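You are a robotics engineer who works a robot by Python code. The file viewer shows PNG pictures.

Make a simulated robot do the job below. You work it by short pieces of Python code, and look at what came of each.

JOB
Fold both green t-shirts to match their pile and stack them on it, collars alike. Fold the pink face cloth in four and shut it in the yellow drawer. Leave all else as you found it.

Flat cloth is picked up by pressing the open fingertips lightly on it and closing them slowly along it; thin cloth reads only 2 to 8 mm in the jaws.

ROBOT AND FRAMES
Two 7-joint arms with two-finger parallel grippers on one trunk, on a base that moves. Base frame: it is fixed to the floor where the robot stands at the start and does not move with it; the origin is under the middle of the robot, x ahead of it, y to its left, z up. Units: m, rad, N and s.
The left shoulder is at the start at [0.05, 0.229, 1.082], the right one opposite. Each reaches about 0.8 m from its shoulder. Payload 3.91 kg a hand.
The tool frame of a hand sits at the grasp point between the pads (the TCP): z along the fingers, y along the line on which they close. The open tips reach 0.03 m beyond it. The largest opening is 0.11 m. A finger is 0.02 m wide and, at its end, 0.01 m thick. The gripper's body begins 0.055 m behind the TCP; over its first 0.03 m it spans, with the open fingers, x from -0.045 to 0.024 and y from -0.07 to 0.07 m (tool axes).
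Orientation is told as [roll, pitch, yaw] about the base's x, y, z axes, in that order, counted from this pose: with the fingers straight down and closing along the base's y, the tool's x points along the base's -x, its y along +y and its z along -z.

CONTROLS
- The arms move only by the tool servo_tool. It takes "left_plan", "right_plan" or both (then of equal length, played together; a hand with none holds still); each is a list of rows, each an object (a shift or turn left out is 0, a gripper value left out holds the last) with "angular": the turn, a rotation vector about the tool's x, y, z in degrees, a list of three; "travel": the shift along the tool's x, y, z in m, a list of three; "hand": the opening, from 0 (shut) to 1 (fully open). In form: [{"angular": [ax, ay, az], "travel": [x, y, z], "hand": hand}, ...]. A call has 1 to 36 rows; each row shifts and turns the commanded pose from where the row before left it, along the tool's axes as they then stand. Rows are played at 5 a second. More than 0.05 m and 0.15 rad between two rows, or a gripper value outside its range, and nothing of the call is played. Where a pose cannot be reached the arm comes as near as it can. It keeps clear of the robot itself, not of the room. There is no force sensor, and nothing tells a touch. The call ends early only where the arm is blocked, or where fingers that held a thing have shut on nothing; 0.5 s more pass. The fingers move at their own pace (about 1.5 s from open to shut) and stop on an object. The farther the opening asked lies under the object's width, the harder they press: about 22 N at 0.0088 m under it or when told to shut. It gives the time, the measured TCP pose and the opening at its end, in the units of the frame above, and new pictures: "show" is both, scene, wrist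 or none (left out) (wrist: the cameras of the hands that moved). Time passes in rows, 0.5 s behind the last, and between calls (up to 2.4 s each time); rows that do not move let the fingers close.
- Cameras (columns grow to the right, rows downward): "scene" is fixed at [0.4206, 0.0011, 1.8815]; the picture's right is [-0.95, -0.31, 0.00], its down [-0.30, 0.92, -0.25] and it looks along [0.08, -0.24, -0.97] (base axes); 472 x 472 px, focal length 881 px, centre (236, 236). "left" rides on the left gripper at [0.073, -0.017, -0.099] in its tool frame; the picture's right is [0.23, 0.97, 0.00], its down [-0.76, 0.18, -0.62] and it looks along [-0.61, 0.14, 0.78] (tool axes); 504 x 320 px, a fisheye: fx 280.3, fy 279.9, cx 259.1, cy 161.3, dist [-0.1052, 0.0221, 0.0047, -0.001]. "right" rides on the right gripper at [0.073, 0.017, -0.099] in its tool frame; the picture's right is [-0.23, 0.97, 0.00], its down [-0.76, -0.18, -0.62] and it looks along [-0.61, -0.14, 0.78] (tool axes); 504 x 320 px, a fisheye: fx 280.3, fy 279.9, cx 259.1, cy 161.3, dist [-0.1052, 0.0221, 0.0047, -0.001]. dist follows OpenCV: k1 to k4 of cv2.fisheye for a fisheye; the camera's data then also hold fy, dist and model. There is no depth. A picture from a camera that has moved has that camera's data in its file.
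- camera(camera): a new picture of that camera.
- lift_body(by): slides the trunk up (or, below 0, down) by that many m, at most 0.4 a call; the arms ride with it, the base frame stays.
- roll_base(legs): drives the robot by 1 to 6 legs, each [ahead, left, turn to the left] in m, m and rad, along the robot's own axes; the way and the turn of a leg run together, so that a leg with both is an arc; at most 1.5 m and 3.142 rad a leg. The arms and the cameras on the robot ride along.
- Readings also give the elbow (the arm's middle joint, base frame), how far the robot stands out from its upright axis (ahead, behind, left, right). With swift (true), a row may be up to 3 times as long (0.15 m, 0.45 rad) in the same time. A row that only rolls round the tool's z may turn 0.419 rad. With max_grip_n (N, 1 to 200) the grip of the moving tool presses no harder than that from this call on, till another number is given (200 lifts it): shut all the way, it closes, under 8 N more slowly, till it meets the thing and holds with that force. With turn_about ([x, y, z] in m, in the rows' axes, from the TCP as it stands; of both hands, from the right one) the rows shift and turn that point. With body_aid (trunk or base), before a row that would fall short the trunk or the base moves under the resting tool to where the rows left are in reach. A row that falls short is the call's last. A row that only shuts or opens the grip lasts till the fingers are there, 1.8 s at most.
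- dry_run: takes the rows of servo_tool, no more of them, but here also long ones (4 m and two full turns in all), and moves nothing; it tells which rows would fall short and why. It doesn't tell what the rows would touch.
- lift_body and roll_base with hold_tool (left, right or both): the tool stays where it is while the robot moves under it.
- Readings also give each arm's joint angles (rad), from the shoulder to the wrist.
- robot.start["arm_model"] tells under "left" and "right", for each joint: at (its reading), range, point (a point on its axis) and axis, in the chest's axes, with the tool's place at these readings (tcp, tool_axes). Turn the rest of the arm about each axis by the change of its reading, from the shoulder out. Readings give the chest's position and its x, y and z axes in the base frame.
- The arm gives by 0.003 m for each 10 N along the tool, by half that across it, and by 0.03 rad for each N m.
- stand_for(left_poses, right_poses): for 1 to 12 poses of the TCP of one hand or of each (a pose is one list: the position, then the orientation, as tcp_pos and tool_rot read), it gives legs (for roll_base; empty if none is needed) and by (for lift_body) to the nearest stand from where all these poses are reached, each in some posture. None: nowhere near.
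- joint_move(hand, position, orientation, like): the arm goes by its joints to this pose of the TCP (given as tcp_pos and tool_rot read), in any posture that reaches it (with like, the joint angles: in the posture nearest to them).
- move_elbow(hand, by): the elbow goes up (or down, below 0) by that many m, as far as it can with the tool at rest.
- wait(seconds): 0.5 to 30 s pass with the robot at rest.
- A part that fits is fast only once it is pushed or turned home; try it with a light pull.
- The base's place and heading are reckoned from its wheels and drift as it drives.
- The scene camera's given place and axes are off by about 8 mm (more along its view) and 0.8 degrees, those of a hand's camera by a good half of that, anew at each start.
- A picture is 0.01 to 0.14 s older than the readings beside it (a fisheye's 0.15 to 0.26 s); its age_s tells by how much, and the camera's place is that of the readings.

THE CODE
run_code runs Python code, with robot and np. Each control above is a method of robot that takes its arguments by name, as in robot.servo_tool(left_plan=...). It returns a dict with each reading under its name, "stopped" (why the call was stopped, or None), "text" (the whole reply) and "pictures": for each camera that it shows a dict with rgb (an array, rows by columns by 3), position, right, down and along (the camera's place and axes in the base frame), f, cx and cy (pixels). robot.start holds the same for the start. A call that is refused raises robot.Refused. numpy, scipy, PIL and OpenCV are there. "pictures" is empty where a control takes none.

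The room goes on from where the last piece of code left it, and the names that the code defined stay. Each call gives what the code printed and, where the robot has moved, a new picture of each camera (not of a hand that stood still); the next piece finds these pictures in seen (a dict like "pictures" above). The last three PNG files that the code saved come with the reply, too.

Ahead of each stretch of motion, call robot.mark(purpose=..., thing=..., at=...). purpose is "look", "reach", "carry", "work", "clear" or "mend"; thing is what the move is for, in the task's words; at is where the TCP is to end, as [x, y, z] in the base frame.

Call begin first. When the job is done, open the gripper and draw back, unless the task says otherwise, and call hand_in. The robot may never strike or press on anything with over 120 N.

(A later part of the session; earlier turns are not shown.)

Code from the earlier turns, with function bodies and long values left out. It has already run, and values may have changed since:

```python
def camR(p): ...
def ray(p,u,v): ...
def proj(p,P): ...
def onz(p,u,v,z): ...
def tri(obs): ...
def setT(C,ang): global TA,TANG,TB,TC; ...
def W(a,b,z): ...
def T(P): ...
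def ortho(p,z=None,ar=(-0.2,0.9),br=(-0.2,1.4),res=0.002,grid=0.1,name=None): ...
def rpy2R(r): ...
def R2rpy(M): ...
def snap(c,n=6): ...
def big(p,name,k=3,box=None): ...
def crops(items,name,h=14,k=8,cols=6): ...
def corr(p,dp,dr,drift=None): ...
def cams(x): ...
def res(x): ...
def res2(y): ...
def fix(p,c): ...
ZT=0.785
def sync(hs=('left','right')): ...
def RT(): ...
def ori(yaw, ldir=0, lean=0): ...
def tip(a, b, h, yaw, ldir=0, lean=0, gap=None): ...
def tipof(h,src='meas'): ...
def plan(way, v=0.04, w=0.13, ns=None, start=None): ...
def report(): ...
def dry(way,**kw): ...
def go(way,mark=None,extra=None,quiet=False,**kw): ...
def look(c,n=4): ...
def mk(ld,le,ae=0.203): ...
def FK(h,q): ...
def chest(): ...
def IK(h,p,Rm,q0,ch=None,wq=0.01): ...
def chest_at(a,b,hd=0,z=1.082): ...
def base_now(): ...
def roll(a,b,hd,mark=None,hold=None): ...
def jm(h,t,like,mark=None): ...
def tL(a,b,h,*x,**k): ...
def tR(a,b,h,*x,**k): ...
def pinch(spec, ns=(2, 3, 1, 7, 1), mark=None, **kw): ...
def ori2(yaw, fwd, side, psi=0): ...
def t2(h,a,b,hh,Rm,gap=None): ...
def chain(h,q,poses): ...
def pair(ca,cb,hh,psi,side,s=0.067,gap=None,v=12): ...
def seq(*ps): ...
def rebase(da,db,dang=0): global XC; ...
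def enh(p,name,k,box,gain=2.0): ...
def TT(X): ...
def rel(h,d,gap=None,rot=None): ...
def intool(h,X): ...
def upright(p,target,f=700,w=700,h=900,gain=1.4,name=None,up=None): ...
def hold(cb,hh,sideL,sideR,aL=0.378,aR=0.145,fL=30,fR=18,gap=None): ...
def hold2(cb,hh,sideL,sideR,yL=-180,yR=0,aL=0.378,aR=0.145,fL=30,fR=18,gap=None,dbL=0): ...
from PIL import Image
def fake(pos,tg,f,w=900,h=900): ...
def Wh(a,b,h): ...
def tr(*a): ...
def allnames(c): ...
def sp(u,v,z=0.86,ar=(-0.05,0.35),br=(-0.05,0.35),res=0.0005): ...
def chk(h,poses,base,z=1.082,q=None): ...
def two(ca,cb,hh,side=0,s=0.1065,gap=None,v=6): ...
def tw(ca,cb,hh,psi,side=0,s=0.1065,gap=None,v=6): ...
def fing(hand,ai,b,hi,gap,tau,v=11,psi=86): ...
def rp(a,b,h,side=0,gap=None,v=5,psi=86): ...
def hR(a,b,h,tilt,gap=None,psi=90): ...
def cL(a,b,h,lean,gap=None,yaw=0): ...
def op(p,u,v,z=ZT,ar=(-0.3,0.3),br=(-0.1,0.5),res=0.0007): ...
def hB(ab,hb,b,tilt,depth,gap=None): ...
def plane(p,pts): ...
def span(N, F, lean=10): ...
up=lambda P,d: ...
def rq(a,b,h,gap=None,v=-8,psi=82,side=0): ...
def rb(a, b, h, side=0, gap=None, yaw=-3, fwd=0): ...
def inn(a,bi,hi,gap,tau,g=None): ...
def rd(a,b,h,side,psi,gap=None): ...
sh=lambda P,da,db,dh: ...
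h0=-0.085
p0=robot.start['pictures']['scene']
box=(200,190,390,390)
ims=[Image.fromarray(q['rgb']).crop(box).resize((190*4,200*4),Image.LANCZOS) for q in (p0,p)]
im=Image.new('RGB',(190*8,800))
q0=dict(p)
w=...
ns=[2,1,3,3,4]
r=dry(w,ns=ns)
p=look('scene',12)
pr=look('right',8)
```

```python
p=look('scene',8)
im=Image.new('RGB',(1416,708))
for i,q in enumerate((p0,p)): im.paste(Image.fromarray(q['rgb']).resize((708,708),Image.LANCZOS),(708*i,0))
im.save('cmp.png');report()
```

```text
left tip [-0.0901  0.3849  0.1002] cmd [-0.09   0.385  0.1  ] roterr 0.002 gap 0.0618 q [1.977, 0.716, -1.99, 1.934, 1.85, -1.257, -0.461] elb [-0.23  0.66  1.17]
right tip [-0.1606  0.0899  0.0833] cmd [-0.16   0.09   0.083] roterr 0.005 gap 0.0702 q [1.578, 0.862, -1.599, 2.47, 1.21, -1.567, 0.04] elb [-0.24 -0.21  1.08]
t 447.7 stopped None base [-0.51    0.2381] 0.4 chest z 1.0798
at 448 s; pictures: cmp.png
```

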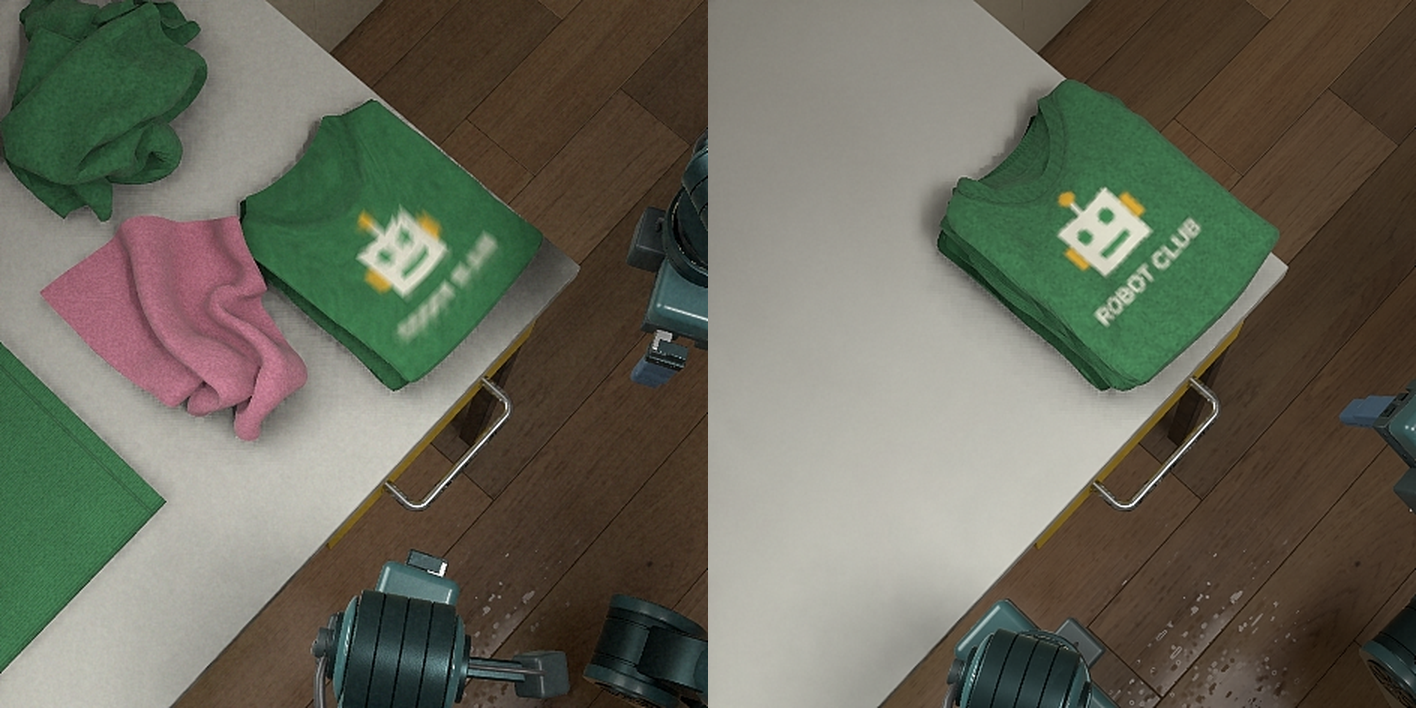

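Request:
hand_in()

```text
Handed in.
```

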